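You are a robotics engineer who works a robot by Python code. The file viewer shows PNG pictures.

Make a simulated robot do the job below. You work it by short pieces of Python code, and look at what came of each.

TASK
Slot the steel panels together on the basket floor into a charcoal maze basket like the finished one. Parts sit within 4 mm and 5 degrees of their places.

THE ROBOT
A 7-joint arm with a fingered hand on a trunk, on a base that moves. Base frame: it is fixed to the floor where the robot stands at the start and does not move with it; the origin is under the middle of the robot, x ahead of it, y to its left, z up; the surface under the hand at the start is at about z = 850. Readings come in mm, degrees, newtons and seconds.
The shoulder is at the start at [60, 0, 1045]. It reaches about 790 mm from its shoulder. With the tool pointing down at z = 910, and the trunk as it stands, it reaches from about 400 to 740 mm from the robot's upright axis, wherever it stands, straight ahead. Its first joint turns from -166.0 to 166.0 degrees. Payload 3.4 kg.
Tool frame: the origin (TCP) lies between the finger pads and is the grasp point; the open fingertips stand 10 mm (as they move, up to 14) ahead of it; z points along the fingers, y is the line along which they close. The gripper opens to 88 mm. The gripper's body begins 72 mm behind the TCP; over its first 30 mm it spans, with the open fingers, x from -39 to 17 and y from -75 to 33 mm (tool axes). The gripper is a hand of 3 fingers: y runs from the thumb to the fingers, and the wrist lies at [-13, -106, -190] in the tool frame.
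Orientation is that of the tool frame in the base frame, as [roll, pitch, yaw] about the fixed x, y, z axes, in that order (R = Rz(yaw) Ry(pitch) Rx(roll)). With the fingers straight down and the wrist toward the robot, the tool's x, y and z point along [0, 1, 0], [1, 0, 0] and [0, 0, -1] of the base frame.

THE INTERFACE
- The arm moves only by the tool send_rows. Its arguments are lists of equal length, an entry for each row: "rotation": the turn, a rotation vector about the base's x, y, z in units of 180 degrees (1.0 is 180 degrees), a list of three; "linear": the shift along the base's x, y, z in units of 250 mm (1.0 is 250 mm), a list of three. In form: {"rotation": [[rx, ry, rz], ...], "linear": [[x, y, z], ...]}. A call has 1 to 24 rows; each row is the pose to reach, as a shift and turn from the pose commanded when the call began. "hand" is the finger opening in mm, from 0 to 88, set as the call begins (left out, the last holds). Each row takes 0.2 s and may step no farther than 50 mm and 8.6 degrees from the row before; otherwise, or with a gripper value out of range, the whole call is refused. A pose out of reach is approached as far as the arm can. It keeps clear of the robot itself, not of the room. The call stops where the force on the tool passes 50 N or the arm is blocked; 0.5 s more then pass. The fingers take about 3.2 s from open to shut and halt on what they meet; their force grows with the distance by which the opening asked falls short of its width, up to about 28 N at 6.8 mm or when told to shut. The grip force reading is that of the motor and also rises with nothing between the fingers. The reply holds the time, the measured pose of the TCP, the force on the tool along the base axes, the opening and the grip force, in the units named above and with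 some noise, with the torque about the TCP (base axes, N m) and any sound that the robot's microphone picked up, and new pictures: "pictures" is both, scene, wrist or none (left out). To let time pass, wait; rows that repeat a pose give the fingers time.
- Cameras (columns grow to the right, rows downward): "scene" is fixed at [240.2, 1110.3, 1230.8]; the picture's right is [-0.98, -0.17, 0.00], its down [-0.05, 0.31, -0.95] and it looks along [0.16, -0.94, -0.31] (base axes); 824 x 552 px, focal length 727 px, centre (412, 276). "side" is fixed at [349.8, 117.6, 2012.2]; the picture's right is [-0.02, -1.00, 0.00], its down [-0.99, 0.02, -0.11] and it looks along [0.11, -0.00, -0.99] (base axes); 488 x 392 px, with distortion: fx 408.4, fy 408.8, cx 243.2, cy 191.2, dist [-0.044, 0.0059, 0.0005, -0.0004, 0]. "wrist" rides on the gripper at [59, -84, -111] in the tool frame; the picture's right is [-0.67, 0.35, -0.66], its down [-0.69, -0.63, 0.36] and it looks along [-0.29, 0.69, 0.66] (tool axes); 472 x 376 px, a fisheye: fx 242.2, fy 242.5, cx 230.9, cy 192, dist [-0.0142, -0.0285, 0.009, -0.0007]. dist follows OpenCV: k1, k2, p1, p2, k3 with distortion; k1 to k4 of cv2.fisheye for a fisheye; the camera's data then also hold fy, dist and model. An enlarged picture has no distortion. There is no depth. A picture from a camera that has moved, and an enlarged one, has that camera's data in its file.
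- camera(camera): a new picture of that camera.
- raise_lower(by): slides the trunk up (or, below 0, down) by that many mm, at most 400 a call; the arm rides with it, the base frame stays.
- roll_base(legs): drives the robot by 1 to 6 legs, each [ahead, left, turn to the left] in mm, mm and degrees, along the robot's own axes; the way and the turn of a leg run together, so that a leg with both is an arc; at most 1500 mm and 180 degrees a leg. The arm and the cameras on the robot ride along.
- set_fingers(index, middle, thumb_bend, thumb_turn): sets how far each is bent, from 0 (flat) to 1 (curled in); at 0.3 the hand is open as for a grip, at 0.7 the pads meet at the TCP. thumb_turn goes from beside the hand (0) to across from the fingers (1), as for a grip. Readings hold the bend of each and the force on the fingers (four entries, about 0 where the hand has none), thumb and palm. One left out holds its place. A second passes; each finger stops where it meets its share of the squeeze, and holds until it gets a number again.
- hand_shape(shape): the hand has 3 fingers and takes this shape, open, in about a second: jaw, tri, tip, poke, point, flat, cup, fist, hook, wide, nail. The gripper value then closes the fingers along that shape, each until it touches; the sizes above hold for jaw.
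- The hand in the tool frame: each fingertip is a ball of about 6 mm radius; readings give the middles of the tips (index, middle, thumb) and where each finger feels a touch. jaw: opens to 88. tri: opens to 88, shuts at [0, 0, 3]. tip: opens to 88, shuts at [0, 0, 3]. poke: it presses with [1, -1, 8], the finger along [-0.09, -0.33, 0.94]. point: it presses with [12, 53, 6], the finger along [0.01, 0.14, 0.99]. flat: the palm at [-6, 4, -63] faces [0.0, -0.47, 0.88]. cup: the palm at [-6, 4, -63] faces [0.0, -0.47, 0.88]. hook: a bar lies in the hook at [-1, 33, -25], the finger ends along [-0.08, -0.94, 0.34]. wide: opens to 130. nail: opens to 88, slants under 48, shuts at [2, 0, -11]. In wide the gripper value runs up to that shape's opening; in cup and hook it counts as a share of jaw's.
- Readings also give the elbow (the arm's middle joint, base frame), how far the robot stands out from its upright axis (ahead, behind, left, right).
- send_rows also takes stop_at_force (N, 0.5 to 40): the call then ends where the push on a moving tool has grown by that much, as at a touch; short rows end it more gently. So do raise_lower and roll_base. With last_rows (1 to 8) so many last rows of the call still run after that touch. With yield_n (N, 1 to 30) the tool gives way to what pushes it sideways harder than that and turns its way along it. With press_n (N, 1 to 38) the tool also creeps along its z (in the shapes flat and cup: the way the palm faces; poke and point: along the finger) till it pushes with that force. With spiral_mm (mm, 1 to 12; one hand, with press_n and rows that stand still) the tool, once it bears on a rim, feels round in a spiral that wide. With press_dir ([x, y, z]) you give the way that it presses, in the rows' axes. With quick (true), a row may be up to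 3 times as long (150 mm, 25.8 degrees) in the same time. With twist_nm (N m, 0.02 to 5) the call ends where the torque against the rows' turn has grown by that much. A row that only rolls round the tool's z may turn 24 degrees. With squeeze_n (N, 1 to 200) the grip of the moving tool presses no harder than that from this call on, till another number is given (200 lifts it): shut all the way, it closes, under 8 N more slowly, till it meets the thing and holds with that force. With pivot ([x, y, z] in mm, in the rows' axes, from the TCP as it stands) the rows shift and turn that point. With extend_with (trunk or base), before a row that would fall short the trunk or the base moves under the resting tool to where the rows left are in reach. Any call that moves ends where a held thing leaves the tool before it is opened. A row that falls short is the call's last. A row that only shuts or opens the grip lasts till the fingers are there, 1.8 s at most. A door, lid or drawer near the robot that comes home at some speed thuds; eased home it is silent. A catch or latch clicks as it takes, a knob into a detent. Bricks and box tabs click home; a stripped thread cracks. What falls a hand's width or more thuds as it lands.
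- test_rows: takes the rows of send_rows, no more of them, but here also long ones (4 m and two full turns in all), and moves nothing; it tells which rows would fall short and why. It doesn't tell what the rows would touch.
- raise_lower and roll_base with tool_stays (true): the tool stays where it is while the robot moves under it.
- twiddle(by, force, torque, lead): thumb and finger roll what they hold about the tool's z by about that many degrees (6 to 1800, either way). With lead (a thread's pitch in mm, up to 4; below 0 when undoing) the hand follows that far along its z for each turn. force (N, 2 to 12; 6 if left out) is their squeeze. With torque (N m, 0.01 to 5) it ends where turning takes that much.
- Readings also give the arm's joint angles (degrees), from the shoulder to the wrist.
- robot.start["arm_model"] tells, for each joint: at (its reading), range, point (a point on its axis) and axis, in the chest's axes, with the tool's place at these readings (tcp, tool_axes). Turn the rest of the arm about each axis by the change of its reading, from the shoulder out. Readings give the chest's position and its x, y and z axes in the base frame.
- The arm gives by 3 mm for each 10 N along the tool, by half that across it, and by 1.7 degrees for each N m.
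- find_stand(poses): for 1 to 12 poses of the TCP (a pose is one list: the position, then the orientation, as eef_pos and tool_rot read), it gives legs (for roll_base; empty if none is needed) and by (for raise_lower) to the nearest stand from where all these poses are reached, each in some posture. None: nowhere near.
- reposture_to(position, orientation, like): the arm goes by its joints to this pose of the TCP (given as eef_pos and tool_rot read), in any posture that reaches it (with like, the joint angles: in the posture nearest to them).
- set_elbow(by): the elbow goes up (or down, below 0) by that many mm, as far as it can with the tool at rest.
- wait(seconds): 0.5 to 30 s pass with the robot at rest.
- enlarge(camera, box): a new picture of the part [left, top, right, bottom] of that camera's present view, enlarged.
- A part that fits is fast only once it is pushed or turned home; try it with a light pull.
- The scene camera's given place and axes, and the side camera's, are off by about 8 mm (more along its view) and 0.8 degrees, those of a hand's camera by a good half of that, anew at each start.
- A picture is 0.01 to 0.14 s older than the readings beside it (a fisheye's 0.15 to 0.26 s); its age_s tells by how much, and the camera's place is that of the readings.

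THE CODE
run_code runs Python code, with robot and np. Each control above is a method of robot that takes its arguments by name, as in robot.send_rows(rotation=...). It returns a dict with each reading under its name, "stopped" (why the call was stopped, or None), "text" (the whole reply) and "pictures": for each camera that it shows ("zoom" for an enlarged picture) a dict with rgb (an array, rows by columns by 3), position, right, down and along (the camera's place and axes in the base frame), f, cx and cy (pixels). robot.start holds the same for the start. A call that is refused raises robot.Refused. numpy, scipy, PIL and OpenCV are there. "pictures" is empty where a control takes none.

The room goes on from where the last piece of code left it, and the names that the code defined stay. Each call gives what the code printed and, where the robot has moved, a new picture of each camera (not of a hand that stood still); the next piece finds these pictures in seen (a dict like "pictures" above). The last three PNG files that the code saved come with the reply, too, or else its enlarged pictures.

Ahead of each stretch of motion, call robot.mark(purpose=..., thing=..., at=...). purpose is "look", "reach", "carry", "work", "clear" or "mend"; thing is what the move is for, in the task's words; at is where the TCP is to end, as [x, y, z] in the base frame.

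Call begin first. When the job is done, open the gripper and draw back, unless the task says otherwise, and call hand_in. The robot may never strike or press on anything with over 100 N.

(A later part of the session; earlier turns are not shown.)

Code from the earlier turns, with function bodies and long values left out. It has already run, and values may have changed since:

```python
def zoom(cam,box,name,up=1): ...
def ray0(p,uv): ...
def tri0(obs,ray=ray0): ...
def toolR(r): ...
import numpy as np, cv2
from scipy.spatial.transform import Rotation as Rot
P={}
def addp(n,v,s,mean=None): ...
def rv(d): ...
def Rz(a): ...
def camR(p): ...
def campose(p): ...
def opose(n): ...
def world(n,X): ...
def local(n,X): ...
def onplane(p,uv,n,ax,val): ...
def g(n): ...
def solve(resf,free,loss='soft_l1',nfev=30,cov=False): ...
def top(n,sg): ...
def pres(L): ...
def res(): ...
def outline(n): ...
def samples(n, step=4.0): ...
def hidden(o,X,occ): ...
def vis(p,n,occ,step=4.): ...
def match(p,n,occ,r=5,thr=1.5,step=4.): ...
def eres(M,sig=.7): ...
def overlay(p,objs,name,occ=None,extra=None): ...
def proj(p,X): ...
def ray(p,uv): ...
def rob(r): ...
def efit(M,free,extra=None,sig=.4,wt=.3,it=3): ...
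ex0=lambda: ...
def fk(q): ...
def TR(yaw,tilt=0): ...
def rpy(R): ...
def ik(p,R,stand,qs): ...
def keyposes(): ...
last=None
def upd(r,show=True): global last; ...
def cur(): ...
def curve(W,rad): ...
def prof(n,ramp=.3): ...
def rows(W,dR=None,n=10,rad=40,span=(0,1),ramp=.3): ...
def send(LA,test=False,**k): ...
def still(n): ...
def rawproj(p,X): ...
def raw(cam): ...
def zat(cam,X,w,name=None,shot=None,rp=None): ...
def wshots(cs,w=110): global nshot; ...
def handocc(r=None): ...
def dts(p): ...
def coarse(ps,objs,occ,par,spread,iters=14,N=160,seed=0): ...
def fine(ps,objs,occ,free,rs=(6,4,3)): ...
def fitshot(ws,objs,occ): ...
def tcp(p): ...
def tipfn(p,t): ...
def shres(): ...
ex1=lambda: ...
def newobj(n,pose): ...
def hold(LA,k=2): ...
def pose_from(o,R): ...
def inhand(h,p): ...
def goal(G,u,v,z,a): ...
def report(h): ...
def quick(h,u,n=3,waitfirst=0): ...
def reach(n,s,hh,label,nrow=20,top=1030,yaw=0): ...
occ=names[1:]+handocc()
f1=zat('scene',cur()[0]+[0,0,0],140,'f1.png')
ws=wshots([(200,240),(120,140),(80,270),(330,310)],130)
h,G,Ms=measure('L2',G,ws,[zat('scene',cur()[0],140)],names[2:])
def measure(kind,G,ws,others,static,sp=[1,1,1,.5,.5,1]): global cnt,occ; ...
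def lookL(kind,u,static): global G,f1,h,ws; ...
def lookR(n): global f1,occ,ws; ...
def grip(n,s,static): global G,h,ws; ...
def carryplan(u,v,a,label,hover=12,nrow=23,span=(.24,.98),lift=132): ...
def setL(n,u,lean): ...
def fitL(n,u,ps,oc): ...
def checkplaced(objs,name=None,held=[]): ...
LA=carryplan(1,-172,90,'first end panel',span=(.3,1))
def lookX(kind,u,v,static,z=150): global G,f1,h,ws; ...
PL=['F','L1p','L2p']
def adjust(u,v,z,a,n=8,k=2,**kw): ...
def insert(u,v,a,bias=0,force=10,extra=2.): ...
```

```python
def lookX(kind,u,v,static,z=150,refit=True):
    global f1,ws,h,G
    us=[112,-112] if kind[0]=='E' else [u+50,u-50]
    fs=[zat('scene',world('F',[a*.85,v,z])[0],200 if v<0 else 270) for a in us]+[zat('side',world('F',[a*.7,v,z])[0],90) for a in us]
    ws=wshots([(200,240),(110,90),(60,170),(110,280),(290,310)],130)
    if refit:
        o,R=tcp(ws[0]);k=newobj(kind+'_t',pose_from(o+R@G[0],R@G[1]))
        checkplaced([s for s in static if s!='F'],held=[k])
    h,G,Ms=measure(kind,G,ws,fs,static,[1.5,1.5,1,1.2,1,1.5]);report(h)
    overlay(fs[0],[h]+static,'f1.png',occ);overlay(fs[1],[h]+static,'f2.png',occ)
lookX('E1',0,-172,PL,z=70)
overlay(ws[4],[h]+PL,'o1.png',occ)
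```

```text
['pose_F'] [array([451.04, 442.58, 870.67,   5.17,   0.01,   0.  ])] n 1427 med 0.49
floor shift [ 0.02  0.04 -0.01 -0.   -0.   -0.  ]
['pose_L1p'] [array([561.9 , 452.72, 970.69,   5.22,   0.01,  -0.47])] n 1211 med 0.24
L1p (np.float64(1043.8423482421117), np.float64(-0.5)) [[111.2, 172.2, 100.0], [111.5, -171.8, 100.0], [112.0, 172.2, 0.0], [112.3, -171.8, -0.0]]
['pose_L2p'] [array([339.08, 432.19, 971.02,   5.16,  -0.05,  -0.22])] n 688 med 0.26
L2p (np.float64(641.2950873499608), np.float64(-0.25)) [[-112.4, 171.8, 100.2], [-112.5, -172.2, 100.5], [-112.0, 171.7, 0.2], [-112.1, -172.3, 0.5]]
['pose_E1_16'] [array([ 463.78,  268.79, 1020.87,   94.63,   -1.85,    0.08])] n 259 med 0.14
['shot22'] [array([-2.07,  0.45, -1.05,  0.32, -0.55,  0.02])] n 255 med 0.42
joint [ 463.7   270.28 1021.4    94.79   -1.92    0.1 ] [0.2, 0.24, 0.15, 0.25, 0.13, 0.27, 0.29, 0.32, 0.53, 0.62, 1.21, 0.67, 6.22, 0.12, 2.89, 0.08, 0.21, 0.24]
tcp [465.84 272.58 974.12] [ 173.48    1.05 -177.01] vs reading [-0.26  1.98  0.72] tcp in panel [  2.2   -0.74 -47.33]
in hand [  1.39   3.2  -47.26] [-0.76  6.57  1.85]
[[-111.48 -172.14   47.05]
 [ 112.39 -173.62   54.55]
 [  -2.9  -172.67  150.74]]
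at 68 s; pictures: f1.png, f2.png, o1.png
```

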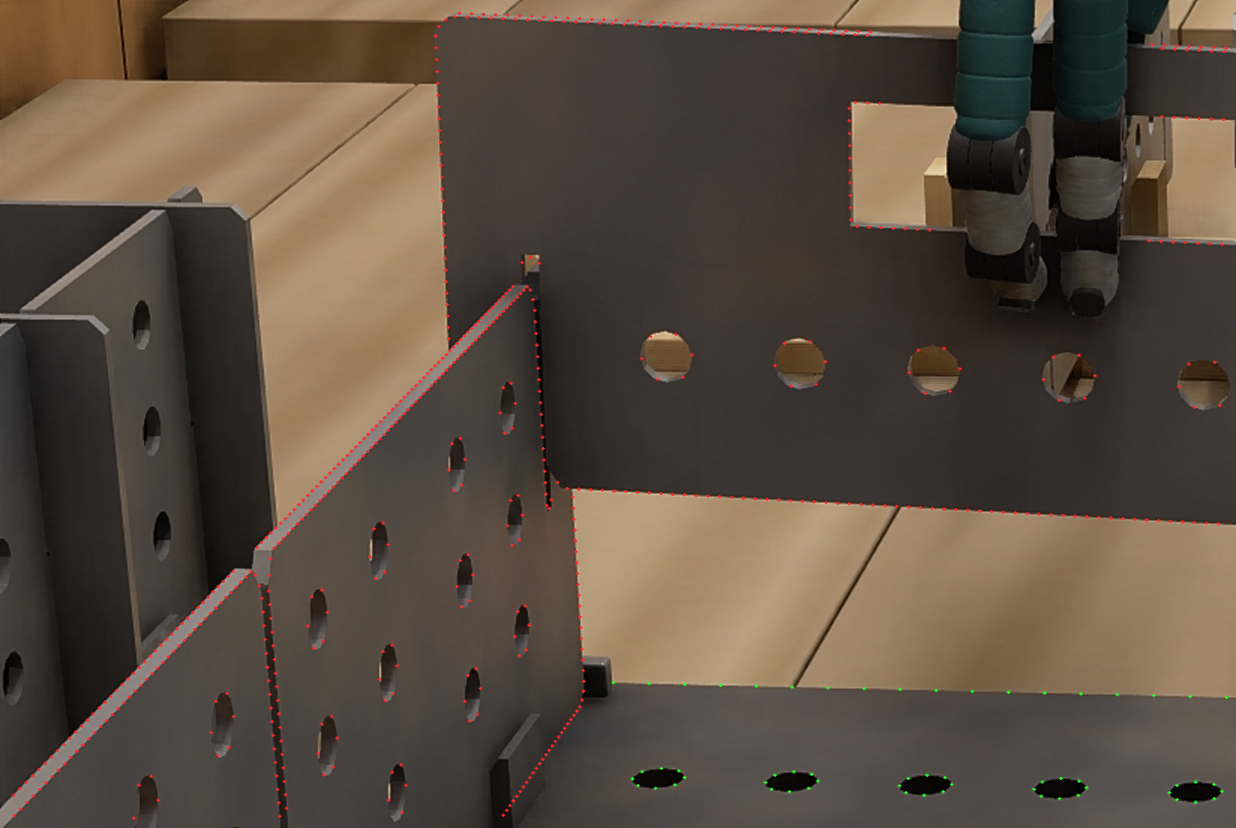

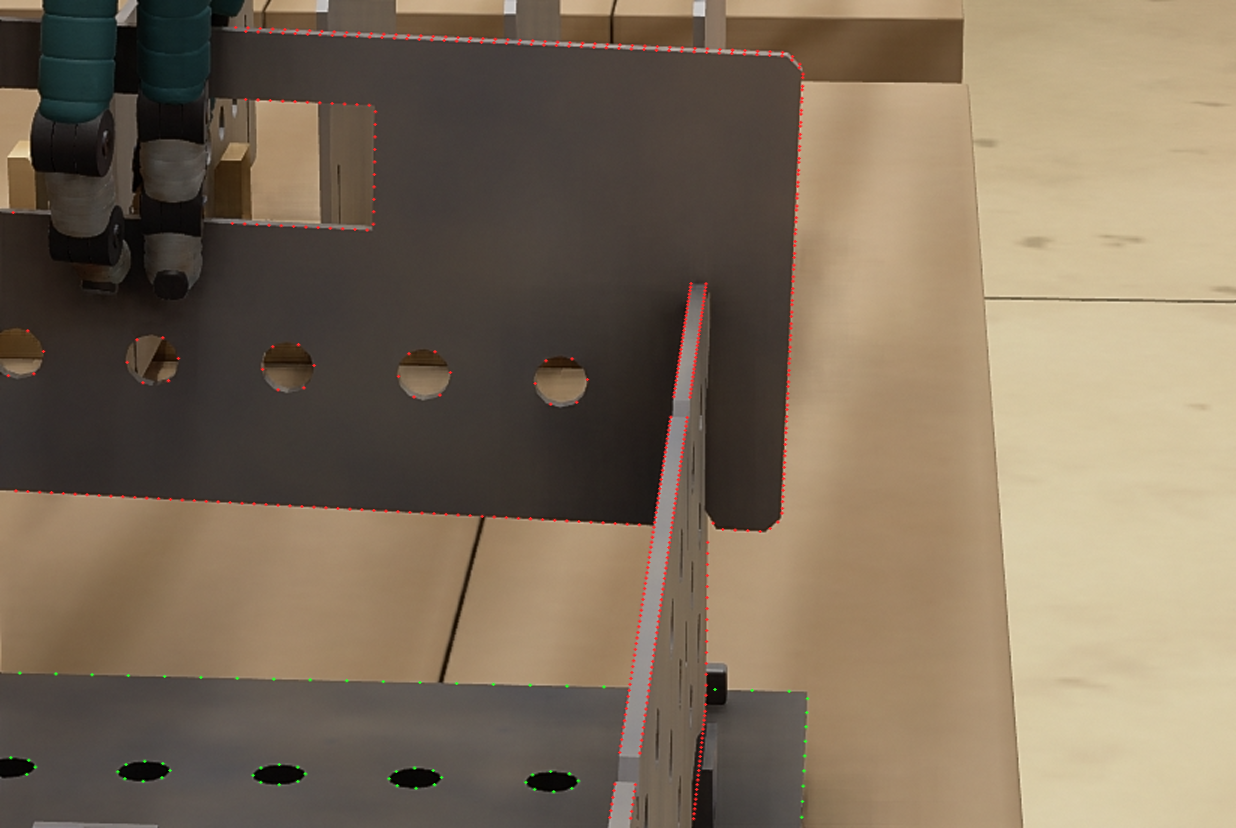

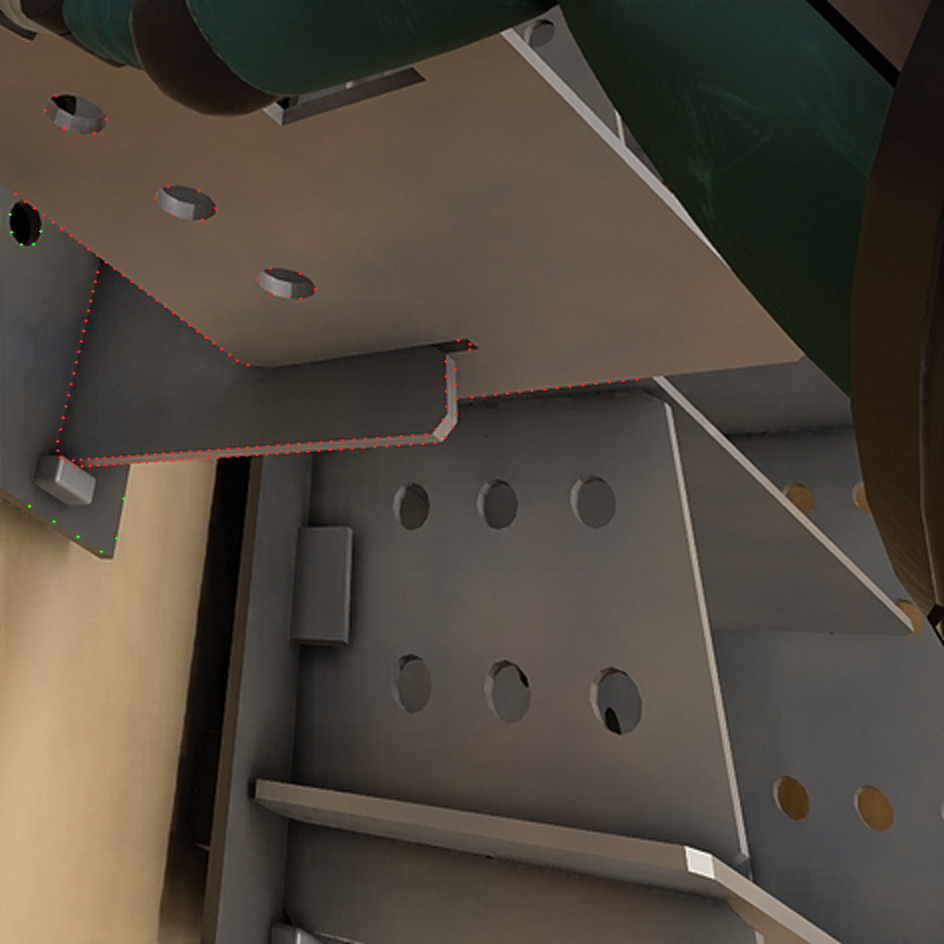

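```python
robot.mark(purpose='work',thing='first end panel',at=goal(G,0,-172,100,90)[0].tolist())
adjust(-.5,-172,154,90,5,1,stop_at_force=15)
lookX('E1',0,-172,PL,z=70)
```

```text
move [0.73 0.83 3.21] [-0.07  1.92  0.38]
t 69.7 pos [468.4, 270.3, 975.6] rot [173.3, -0.7, -177.0] F [-2.4, -1.7, -2.1] M [0.0, -0.03, 0.01] w 0.0 28.0 ff [17.7, 9.1, 0.0, 0.0, 28.1, 0.0] stop None q [0.1, 15.3, -4.0, 106.5, 48.7, 69.7, -114.1] ['touch: [[5.1, -1.3, 2.2], [-8.7, 0.2, 1.5], [1.2, -4.4, 1.3]]']
[[4.9, 2.4, 2.8], [-9.0, 3.2, 2.4], [1.1, -6.9, 2.2]]
['pose_F'] [array([451.04, 442.57, 870.67,   5.17,   0.01,   0.  ])] n 1433 med 0.48
floor shift [ 0.02  0.04 -0.01 -0.   -0.   -0.  ]
['pose_L1p'] [array([564.08, 452.94, 970.69,   5.23,   0.01,   0.92])] n 1220 med 0.22
L1p (np.float64(1087.3493631886217), np.float64(1.0)) [[113.4, 172.2, 100.0], [113.7, -171.8, 100.0], [111.8, 172.2, 0.0], [112.1, -171.8, 0.0]]
['pose_L2p'] [array([339.46, 432.28, 971.42,   5.16,  -0.07,   0.03])] n 741 med 0.29
L2p (np.float64(690.3524186573758), np.float64(0.0)) [[-112.0, 171.9, 100.5], [-112.1, -172.1, 101.0], [-112.0, 171.7, 0.5], [-112.1, -172.3, 1.0]]
['pose_E1_17'] [array([ 467.1 ,  268.54, 1023.62,   94.66,   -0.46,   -0.33])] n 285 med 0.14
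['shot23'] [array([ 0.23,  2.24,  0.59, -0.44, -0.15,  0.18])] n 285 med 0.33
joint [ 467.35  271.03 1023.83   94.85   -0.48    0.38] [0.22, 0.32, 0.18, 0.11, 0.13, 0.19, 0.25, 0.25, 0.31, 0.24, 0.91, 1.61, 0.2, 0.84, 0.12, 0.56, 0.26, 0.54]
tcp [468.22 272.97 976.67] [ 173.86   -0.68 -176.91] vs reading [-0.18  2.67  1.07] tcp in panel [  2.18  -0.63 -47.16]
in hand [  1.53   3.16 -47.08] [-1.08  6.52  1.81]
[[-110.35 -172.31   52.24]
 [ 113.64 -173.57   54.13]
 [   0.81 -172.25  153.18]]
at 70 s; pictures: scene, wrist, side, f1.png, f2.png
```

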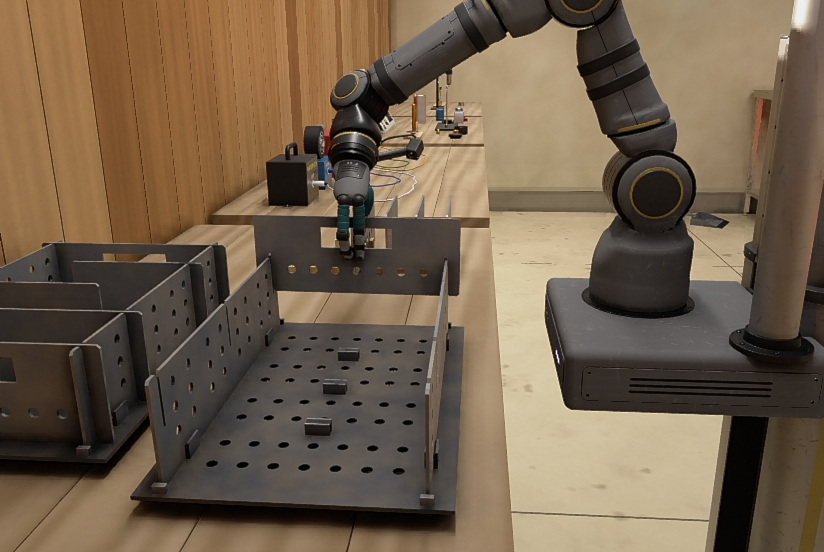

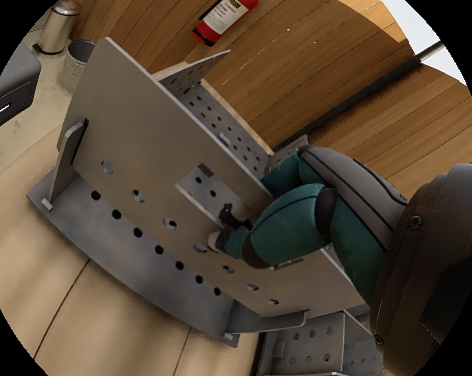

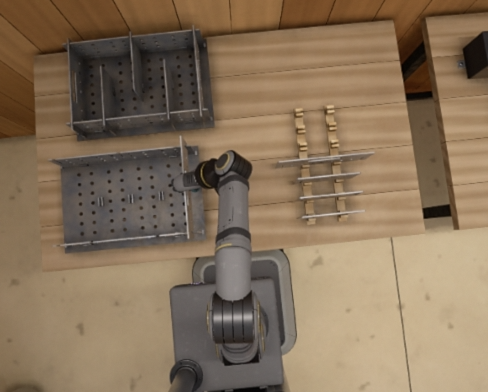

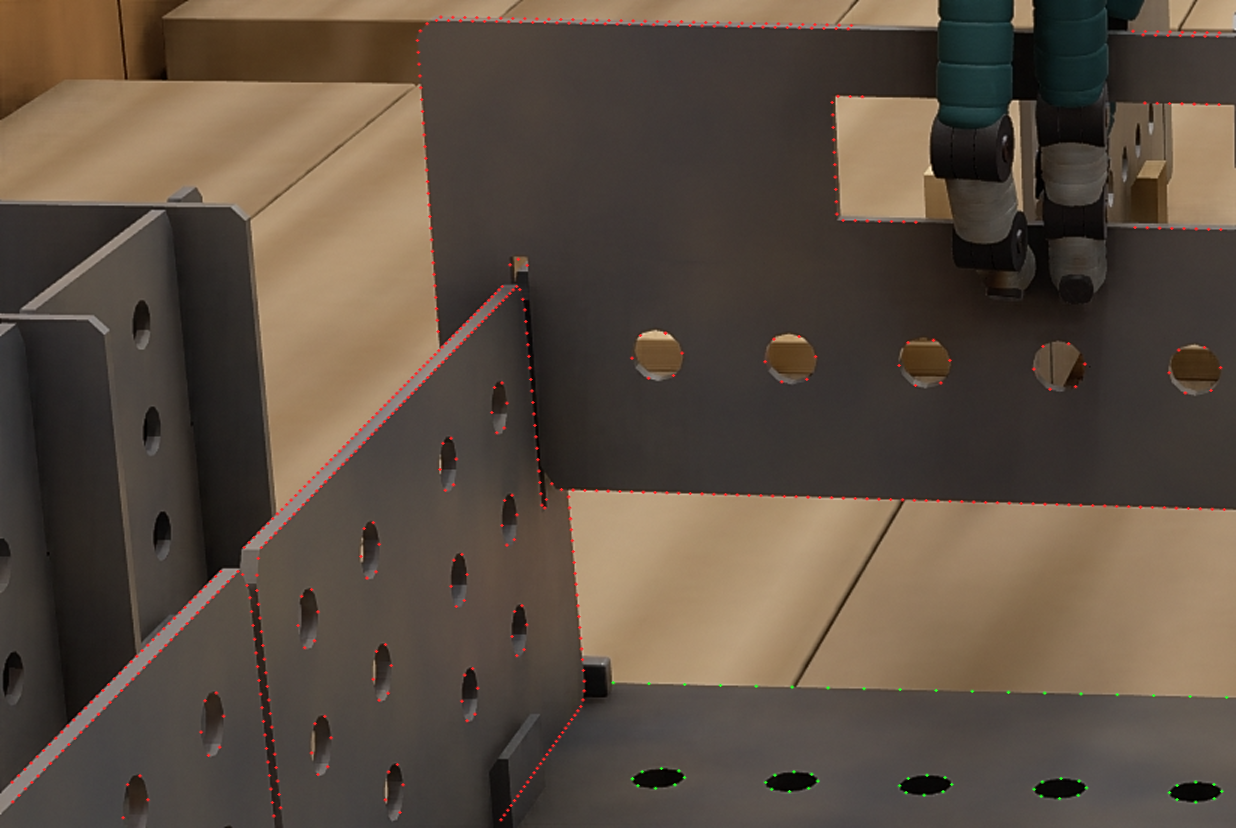

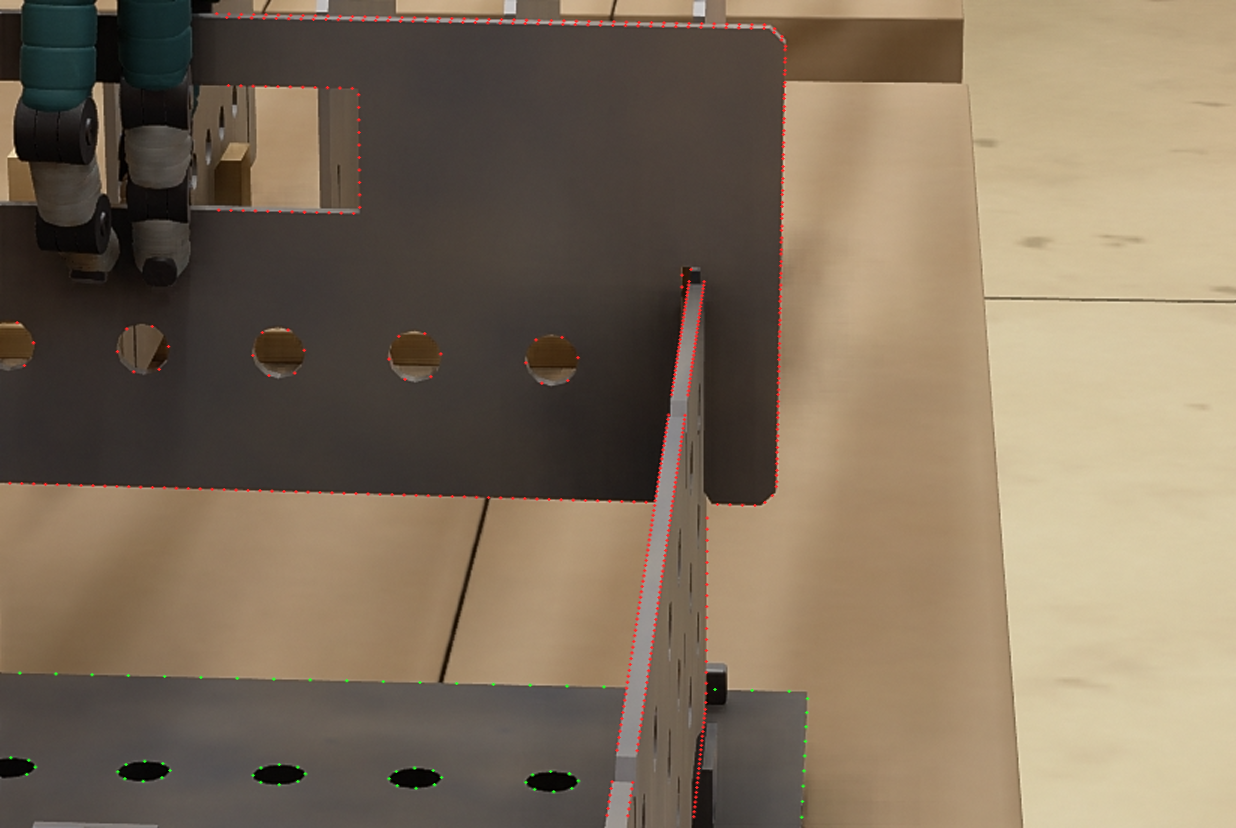

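```python
def slide(u,v,z,a,force=10,step=4.,pre=3,**kw):
    p,R=tcp(ws[0]);tg,Rt=goal(G,u,v,z,a)
    d=tg-p;w=Rot.from_matrix(Rt@R.T).as_rotvec(degrees=True);print('move',d,w)
    D=-d[2];n=min(24-pre,int(np.ceil(D/step))+2)
    dz=np.r_[np.zeros(pre),prof(n,min(.45,2.5/n))*D];fr=np.r_[prof(pre+1,.5),np.ones(n-1)]
    r=send((np.c_[fr*d[0],fr*d[1],-dz],fr[:,None]*w),stop_at_force=force,**kw);print(r['fingertips'])
slide(-.4,-172,135,90)
lookX('E1',0,-172,PL,z=70)
```

```text
move [ -1.66   0.43 -18.17] [0.34 0.51 0.32]
t 72.1 pos [465.6, 271.6, 957.4] rot [172.8, -1.9, -176.5] F [0.1, -0.4, -5.5] M [0.03, -0.01, -0.03] w 0.0 28.6 ff [18.3, 9.0, 0.0, 0.0, 27.3, 0.0] stop None q [0.5, 17.6, -3.7, 107.4, 49.5, 68.8, -116.3] ['touch: [[5.3, -0.9, 2.9], [-9.1, 0.0, 2.3], [0.3, -3.0, 1.5]]']
[[4.9, 2.4, 2.8], [-9.0, 3.2, 2.4], [-0.3, -6.6, 1.0]]
['pose_F'] [array([451.04, 442.58, 870.67,   5.17,   0.01,   0.  ])] n 1447 med 0.48
floor shift [ 0.02  0.05 -0.01 -0.   -0.   -0.  ]
['pose_L1p'] [array([561.49, 452.69, 970.69,   5.2 ,   0.01,  -0.55])] n 1217 med 0.24
L1p (np.float64(1062.8921407511828), np.float64(-0.75)) [[110.8, 172.2, 100.0], [111.0, -171.8, 100.0], [111.8, 172.2, 0.0], [112.0, -171.8, 0.0]]
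['pose_L2p'] [array([339.19, 432.57, 971.42,   5.12,  -0.01,  -0.06])] n 728 med 0.27
L2p (np.float64(572.8745290356469), np.float64(0.0)) [[-112.1, 172.2, 100.7], [-112.4, -171.8, 100.8], [-112.0, 172.1, 0.7], [-112.3, -171.9, 0.8]]
['pose_E1_18'] [array([ 467.  ,  269.14, 1003.99,   95.57,    1.22,   -0.3 ])] n 253 med 0.14
['shot24'] [array([ 0.06,  3.15,  2.7 , -0.36, -0.25, -0.18])] n 246 med 0.38
joint [ 466.79  271.48 1005.54   95.28    0.56   -0.13] [0.17, 0.16, 0.23, 0.07, 0.14, 0.18, 0.18, 0.32, 0.39, 0.77, 4.19, 2.2, 0.33, 1.65, 0.22, 0.76, 0.19]
tcp [466.34 273.81 958.61] [ 172.95   -1.08 -176.81] vs reading [0.74 2.21 1.21] tcp in panel [  2.25  -0.23 -46.94]
in hand [  0.57   3.43 -46.87] [-0.39  6.96  2.12]
[[-112.69 -171.77   35.99]
 [ 111.3  -171.32   33.79]
 [   0.28 -171.75  134.89]]
at 72 s; pictures: scene, wrist, side, f1.png, f2.png
```

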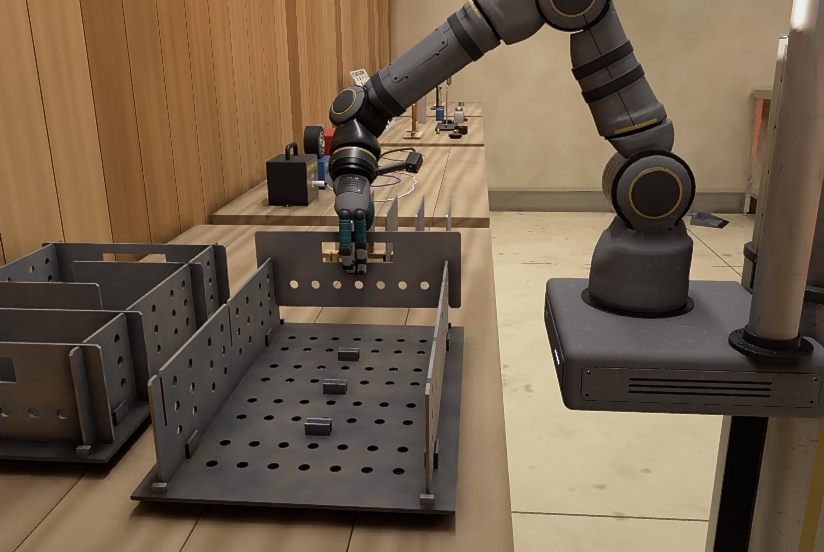

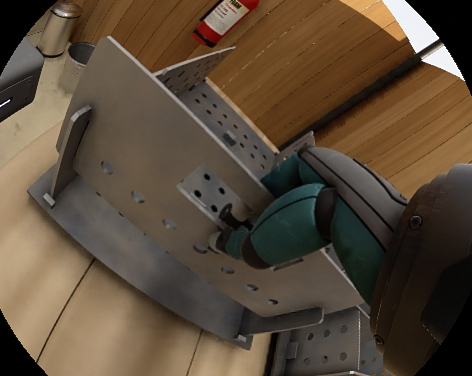

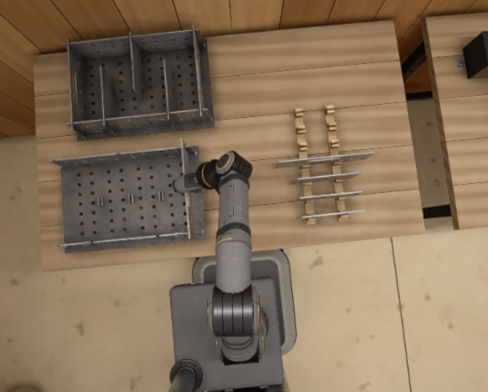

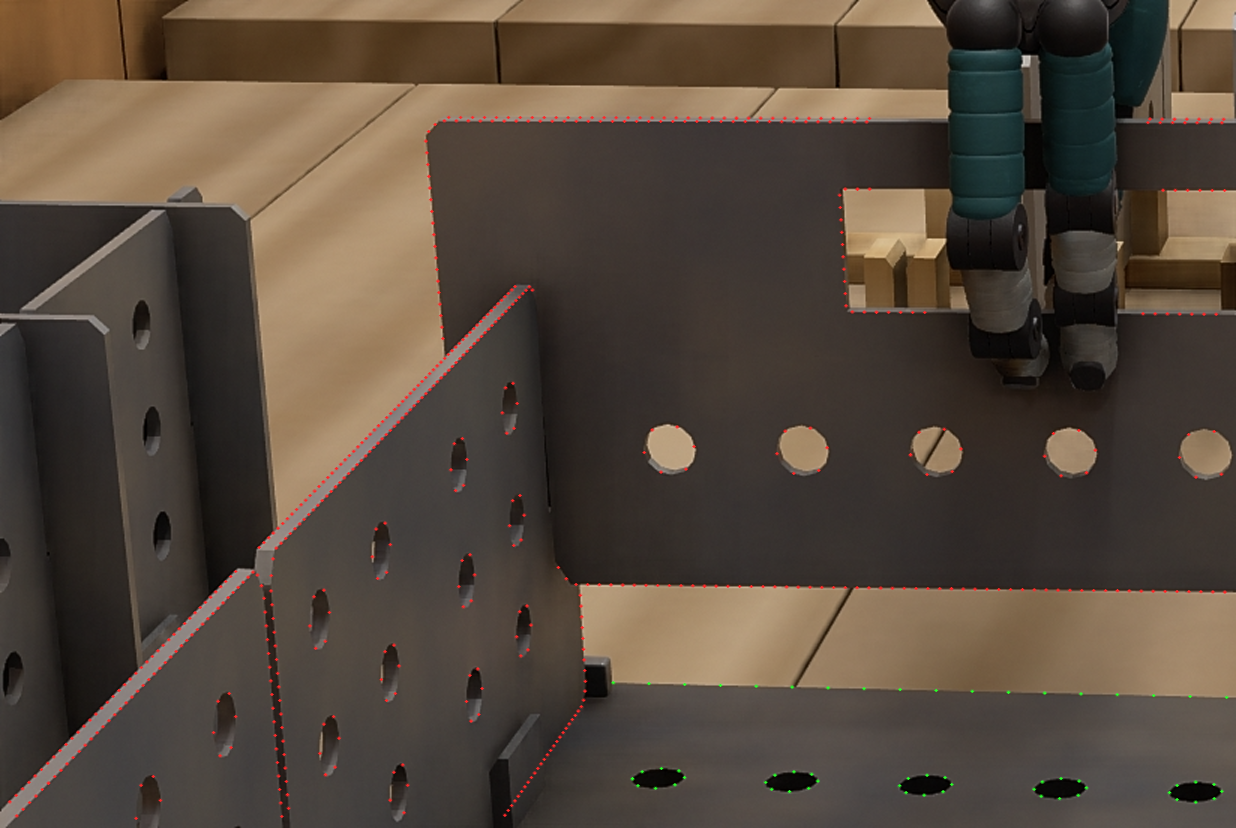

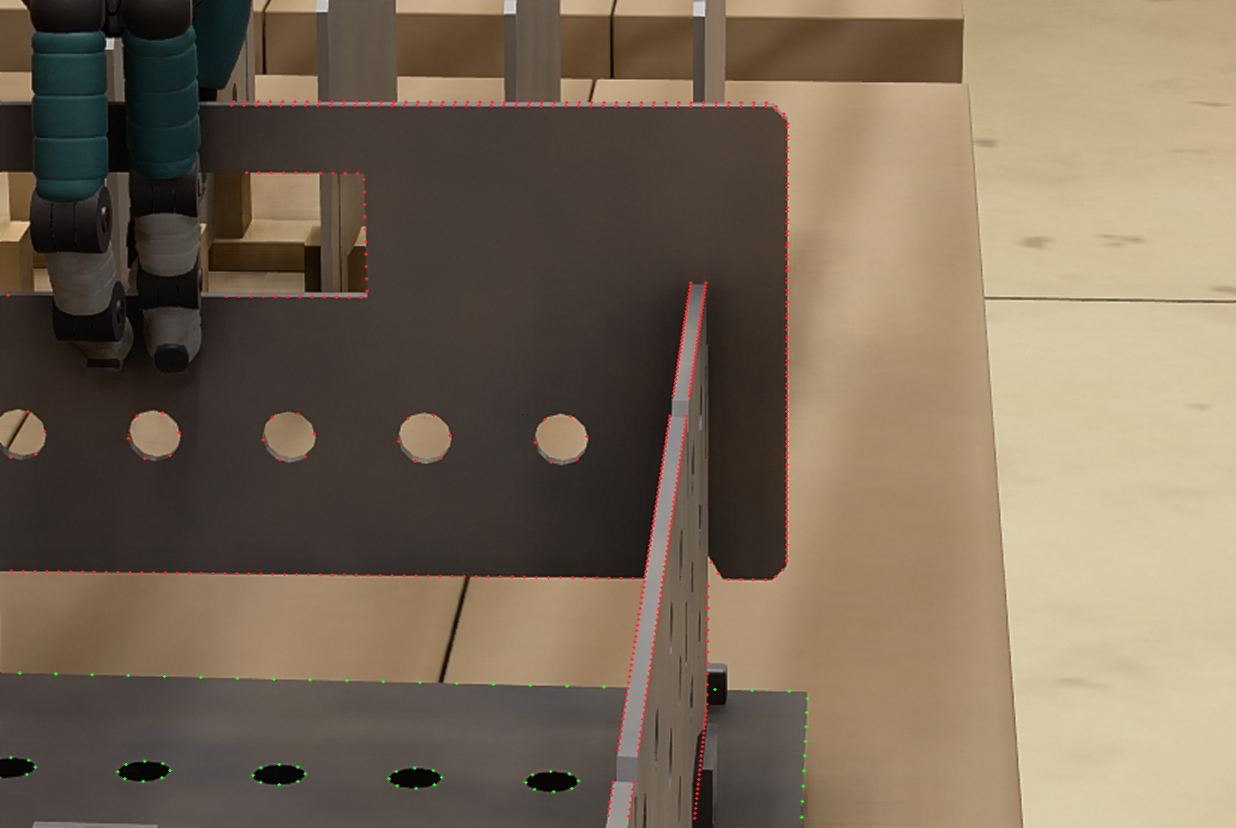

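```python
slide(.4,-172,97.5,90,force=11,pre=0)
lookX('E1',0,-172,PL,z=70)
```

```text
move [  0.61  -0.29 -37.39] [-0.08 -0.57 -0.11]
t 74.7 pos [467.5, 270.9, 922.1] rot [173.2, -0.6, -177.0] F [-0.9, 0.1, 0.2] M [-0.02, -0.02, 0.01] w 0.0 27.9 ff [18.6, 9.8, 0.0, 0.0, 28.1, 0.1] stop None q [1.0, 21.0, -2.9, 109.8, 51.8, 63.8, -121.6] ['touch: [[5.8, -1.1, 3.3], [-8.8, 0.2, 1.5], [-0.1, -2.8, 2.0]]']
[[4.9, 2.4, 2.8], [-9.0, 3.2, 2.4], [-0.3, -6.6, 1.0]]
['pose_F'] [array([451.04, 442.58, 870.68,   5.17,   0.01,   0.  ])] n 1425 med 0.48
floor shift [ 0.02  0.05 -0.01 -0.   -0.   -0.  ]
['pose_L1p'] [array([562.55, 452.77, 970.67,   5.24,   0.01,  -0.  ])] n 1212 med 0.24
L1p (np.float64(1081.3083586359312), np.float64(0.0)) [[111.8, 172.2, 100.0], [112.2, -171.8, 100.0], [111.8, 172.2, -0.0], [112.2, -171.8, -0.0]]
['pose_L2p'] [array([340.67, 432.02, 971.41,   5.2 ,  -0.15,   0.64])] n 724 med 0.3
L2p (np.float64(630.2076359120028), np.float64(0.75)) [[-110.9, 171.5, 100.3], [-110.8, -172.5, 101.2], [-112.0, 171.2, 0.3], [-111.9, -172.8, 1.2]]
['pose_E1_19'] [array([467.46, 268.58, 969.94,  95.06,   0.18,  -0.12])] n 212 med 0.16
['shot25'] [array([-0.97,  1.74,  3.56, -0.15, -0.57,  0.06])] n 240 med 0.47
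joint [466.76 270.86 973.42  95.17  -0.36   0.28] [0.34, 0.23, 0.3, 0.58, 0.68, 1.67, 1.19, 0.69, 0.69, 3.29, 1.43, 0.49, 0.7, 0.38, 1.28, 3.39, 1.65]
tcp [467.4  272.69 926.58] [ 173.44   -0.09 -176.96] vs reading [-0.1   1.79  4.48] tcp in panel [  1.99  -0.51 -46.84]
in hand [  0.81   3.58 -46.74] [-0.34  6.84  2.15]
[[-111.16 -172.87    2.06]
 [ 112.84 -172.88    3.48]
 [   0.2  -172.37  102.77]]
at 75 s; pictures: scene, wrist, side, f1.png, f2.png
```

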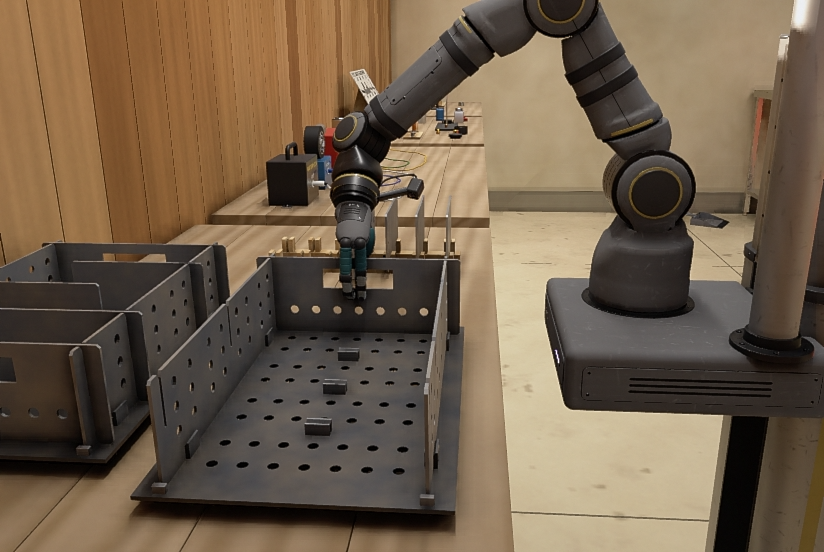

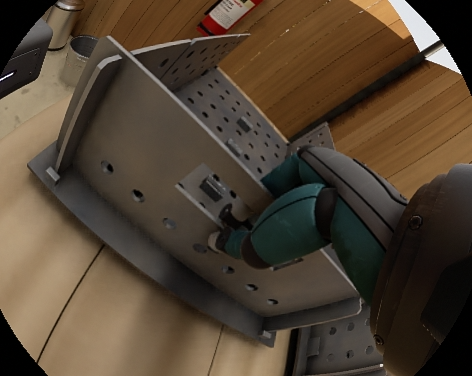

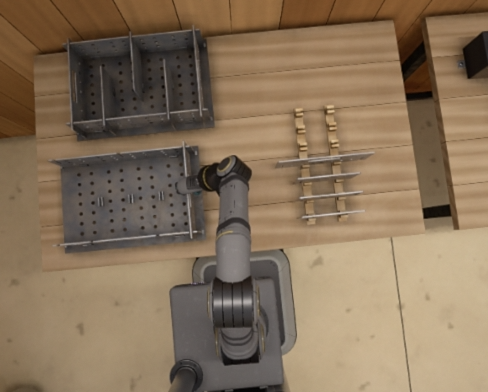

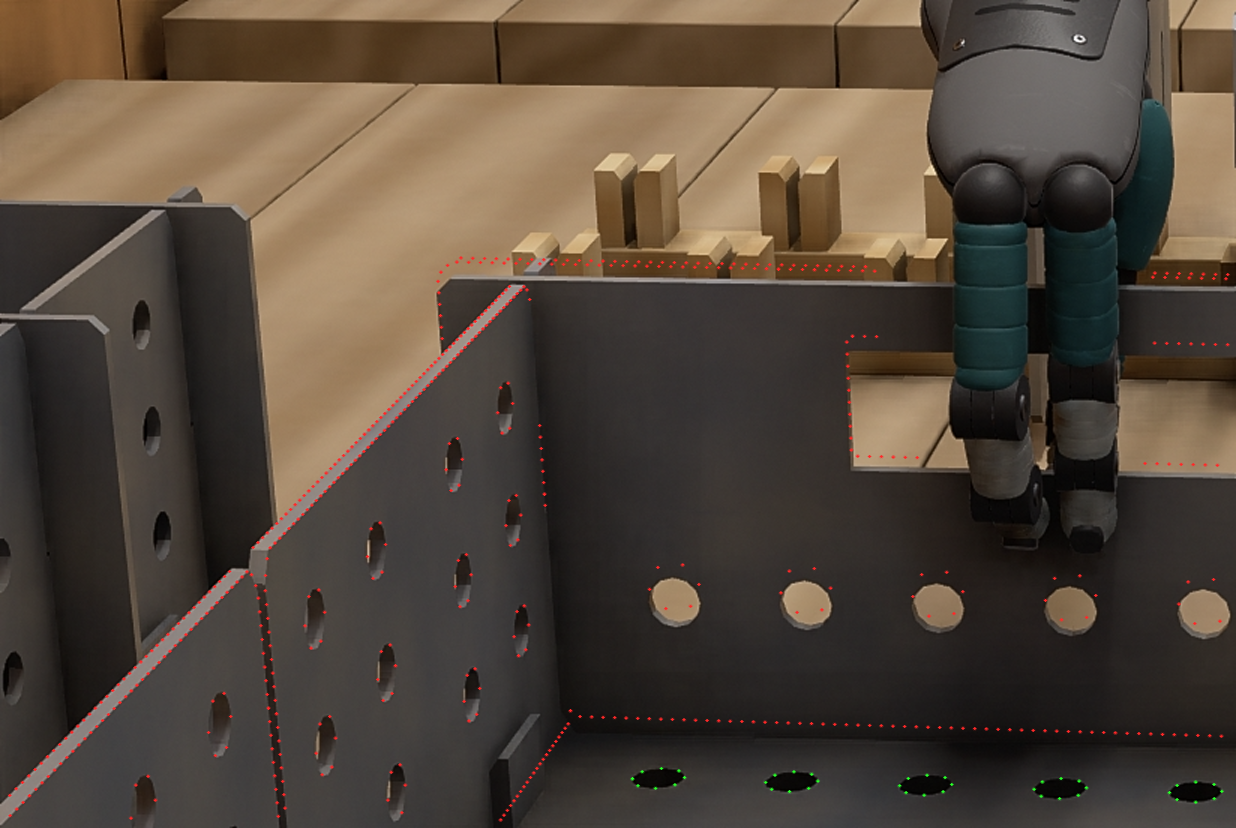

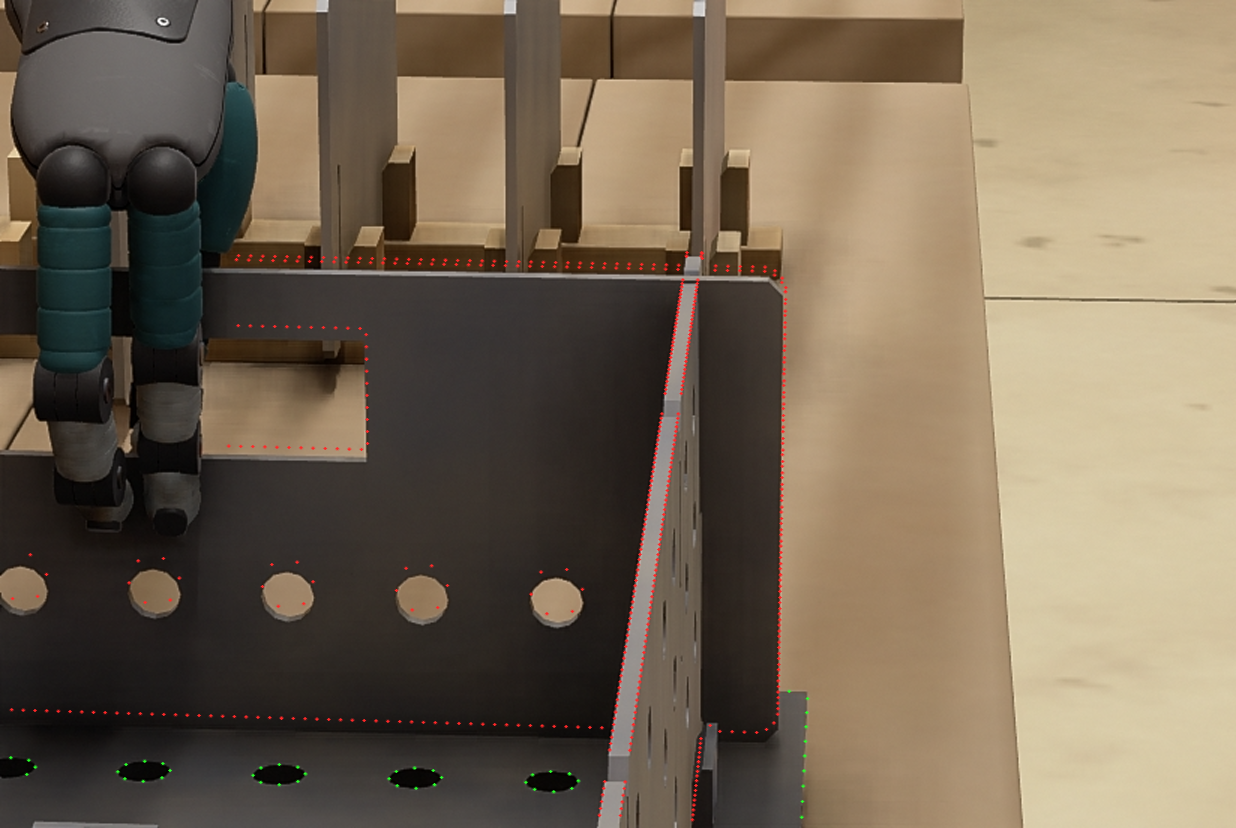

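```python
def setplaced(n,u,v,a):
    newobj(n,np.r_[world('F',[u,v,100])[0],P['pose_F'][3]+a,0,0])
setplaced('E1p',.6,-172,90)
ps=checkplaced(['L1p','L2p','E1p'])
z=local('F',world('E1p',[[0,112,-100],[0,-112,-100]]))[:,2];assert np.abs(z).max()<.8,z
PL=['F','L1p','L2p','E1p']
robot.mark(purpose='clear',thing='first end panel',at=(cur()[0]+[0,0,80]).tolist())
r=send(still(1),hand=22)
def reach(n,s,hh,label,nrow=22,top=1035,yaw=0,span=(.25,.78),dn=.8,tilt=0):
    p,R=cur();p=p+[0,.8,0];tg=world(n,[dn,s,hh])[0]
    robot.mark(purpose='reach',thing=label,at=tg.tolist())
    W=[[0,0,top-p[2]],np.r_[tg[:2],top]-p,tg-p]
    LA=rows(W,TR(P['pose_'+n][3]+yaw,tilt)@R.T,n=nrow,rad=[(top-988,110),(110,min(top-tg[2],top-980))],span=span,ramp=.3)
    print(np.c_[local('F',cur()[0]+LA[0]),LA[1][:,2]].round().T,np.linalg.norm(np.diff(LA[0],axis=0),axis=1).max(),np.linalg.norm(np.diff(LA[1],axis=0),axis=1).max())
    return tg,LA
tg,LA=reach('E2',-.3,-44,'second end panel',23,1035,span=(.2,.82))
print(send(LA,test=True)['text'])
```

```text
['pose_F'] [array([451.04, 442.58, 870.68,   5.17,   0.01,   0.  ])] n 1426 med 0.48
floor shift [ 0.02  0.05 -0.01 -0.   -0.   -0.  ]
['pose_L1p'] [array([562.55, 452.77, 970.67,   5.24,   0.01,  -0.  ])] n 1199 med 0.24
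L1p (np.float64(1075.034891910147), np.float64(0.0)) [[111.8, 172.2, 100.0], [112.2, -171.8, 100.0], [111.8, 172.2, -0.0], [112.2, -171.8, -0.0]]
['pose_L2p'] [array([340.66, 432.04, 971.4 ,   5.2 ,  -0.13,   0.64])] n 724 med 0.3
L2p (np.float64(631.6694853016971), np.float64(0.75)) [[-110.9, 171.5, 100.3], [-110.8, -172.5, 101.1], [-112.1, 171.3, 0.3], [-111.9, -172.7, 1.1]]
['pose_E1p'] [array([467.17, 271.29, 970.67,  95.17,  -0.01,   0.  ])] n 602 med 0.28
E1p [[-129.3, -172.0, 100.0], [130.7, -172.0, 100.0], [-129.3, -172.0, -0.0], [130.7, -172.0, 0.0]]
t 76.5 pos [467.3, 270.5, 922.1] rot [173.3, -0.6, -177.0] F [-0.6, -0.4, -1.0] M [0.0, -0.04, 0.0] w 23.5 0.0 ff [0.0, 0.0, 0.0, 0.0, 0.0, 0.0] stop None q [1.0, 20.9, -3.0, 109.9, 51.7, 63.8, -121.5] []
[[   1.    1.    1.    1.    1.    4.    7.   11.   15.   19.   24.   28.   32.   36.   40.   44.   47.   50.   50.   50.   50.   50.   50.]
 [-173. -173. -173. -173. -175. -194. -223. -253. -283. -314. -344. -374. -405. -435. -465. -495. -523. -541. -544. -544. -544. -544. -544.]
 [  55.   65.   82.  104.  129.  150.  159.  163.  164.  164.  164.  164.  164.  164.  163.  158.  147.  125.   99.   77.   61.   51.   47.]
 [  -0.   -0.   -0.   -0.   -0.   -1.   -6.  -12.  -20.  -28.  -36.  -44.  -52.  -60.  -68.  -75.  -82.  -86.  -88.  -88.  -88.  -88.  -88.]] 30.592056265325365 8.007091876932506
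every row is in reach
fingertips at the last pose, as now bent (base frame): [[567.0, -86.0, 914.0], [568.0, -100.0, 913.0], [533.0, -94.0, 914.0]]
at 77 s; pictures: scene, wrist, side, 511_zoom.png, 513_zoom.png, 515_zoom.png
```

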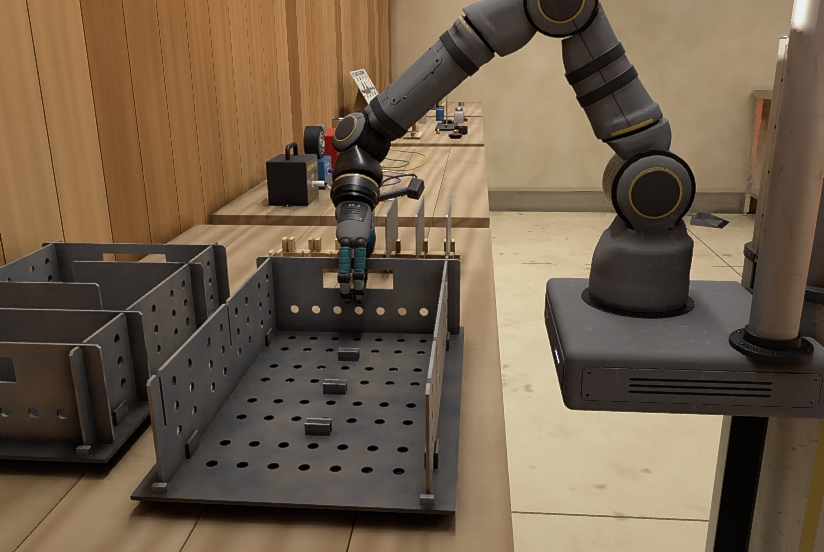

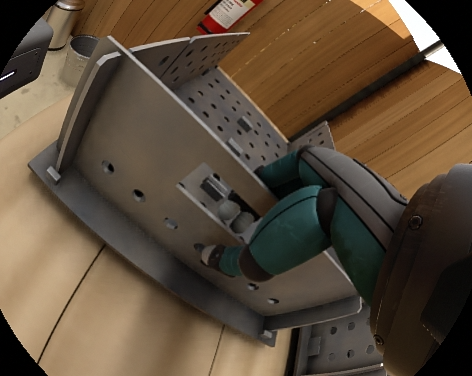

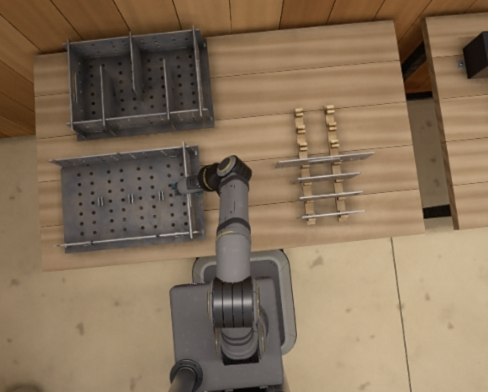

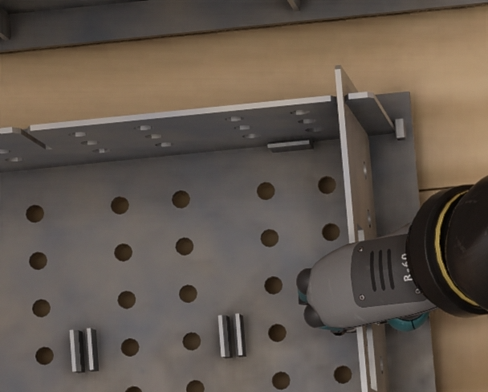

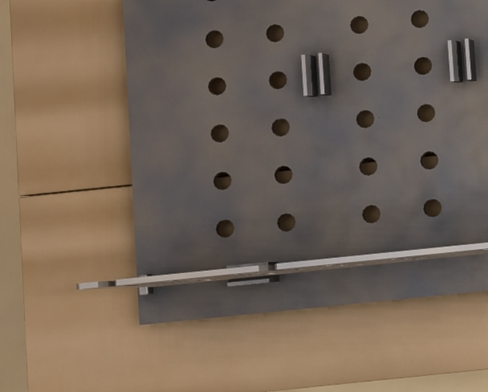

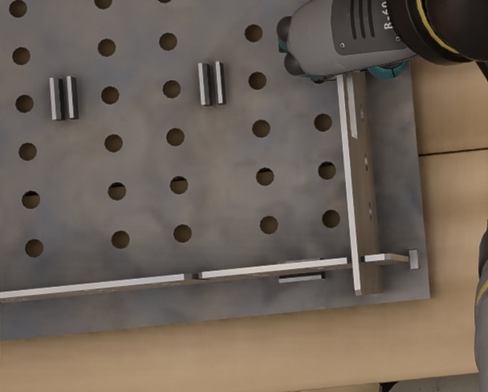

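```python
r=send(hold(LA,1))
lookR('E2')
```

```text
t 82.3 pos [550.5, -90.7, 916.5] rot [179.8, -0.3, 95.6] F [0.7, -0.4, -0.4] M [0.05, 0.01, -0.02] w 23.5 0.0 ff [0.0, 0.1, 0.1, 0.0, 0.0, 0.1] stop None q [23.3, 29.0, -22.2, 98.8, 60.7, 39.9, -84.6] []
['shot26'] [array([-0.96, -0.06,  0.74, -0.02, -0.08,  0.15])] n 570 med 0.35
[549.67 -91.04 916.7 ] [179.65  -0.32  95.7 ] tcp in panel [[  0.7    2.33 -44.96]]
at 82 s; pictures: scene, wrist, side, f1.png
```

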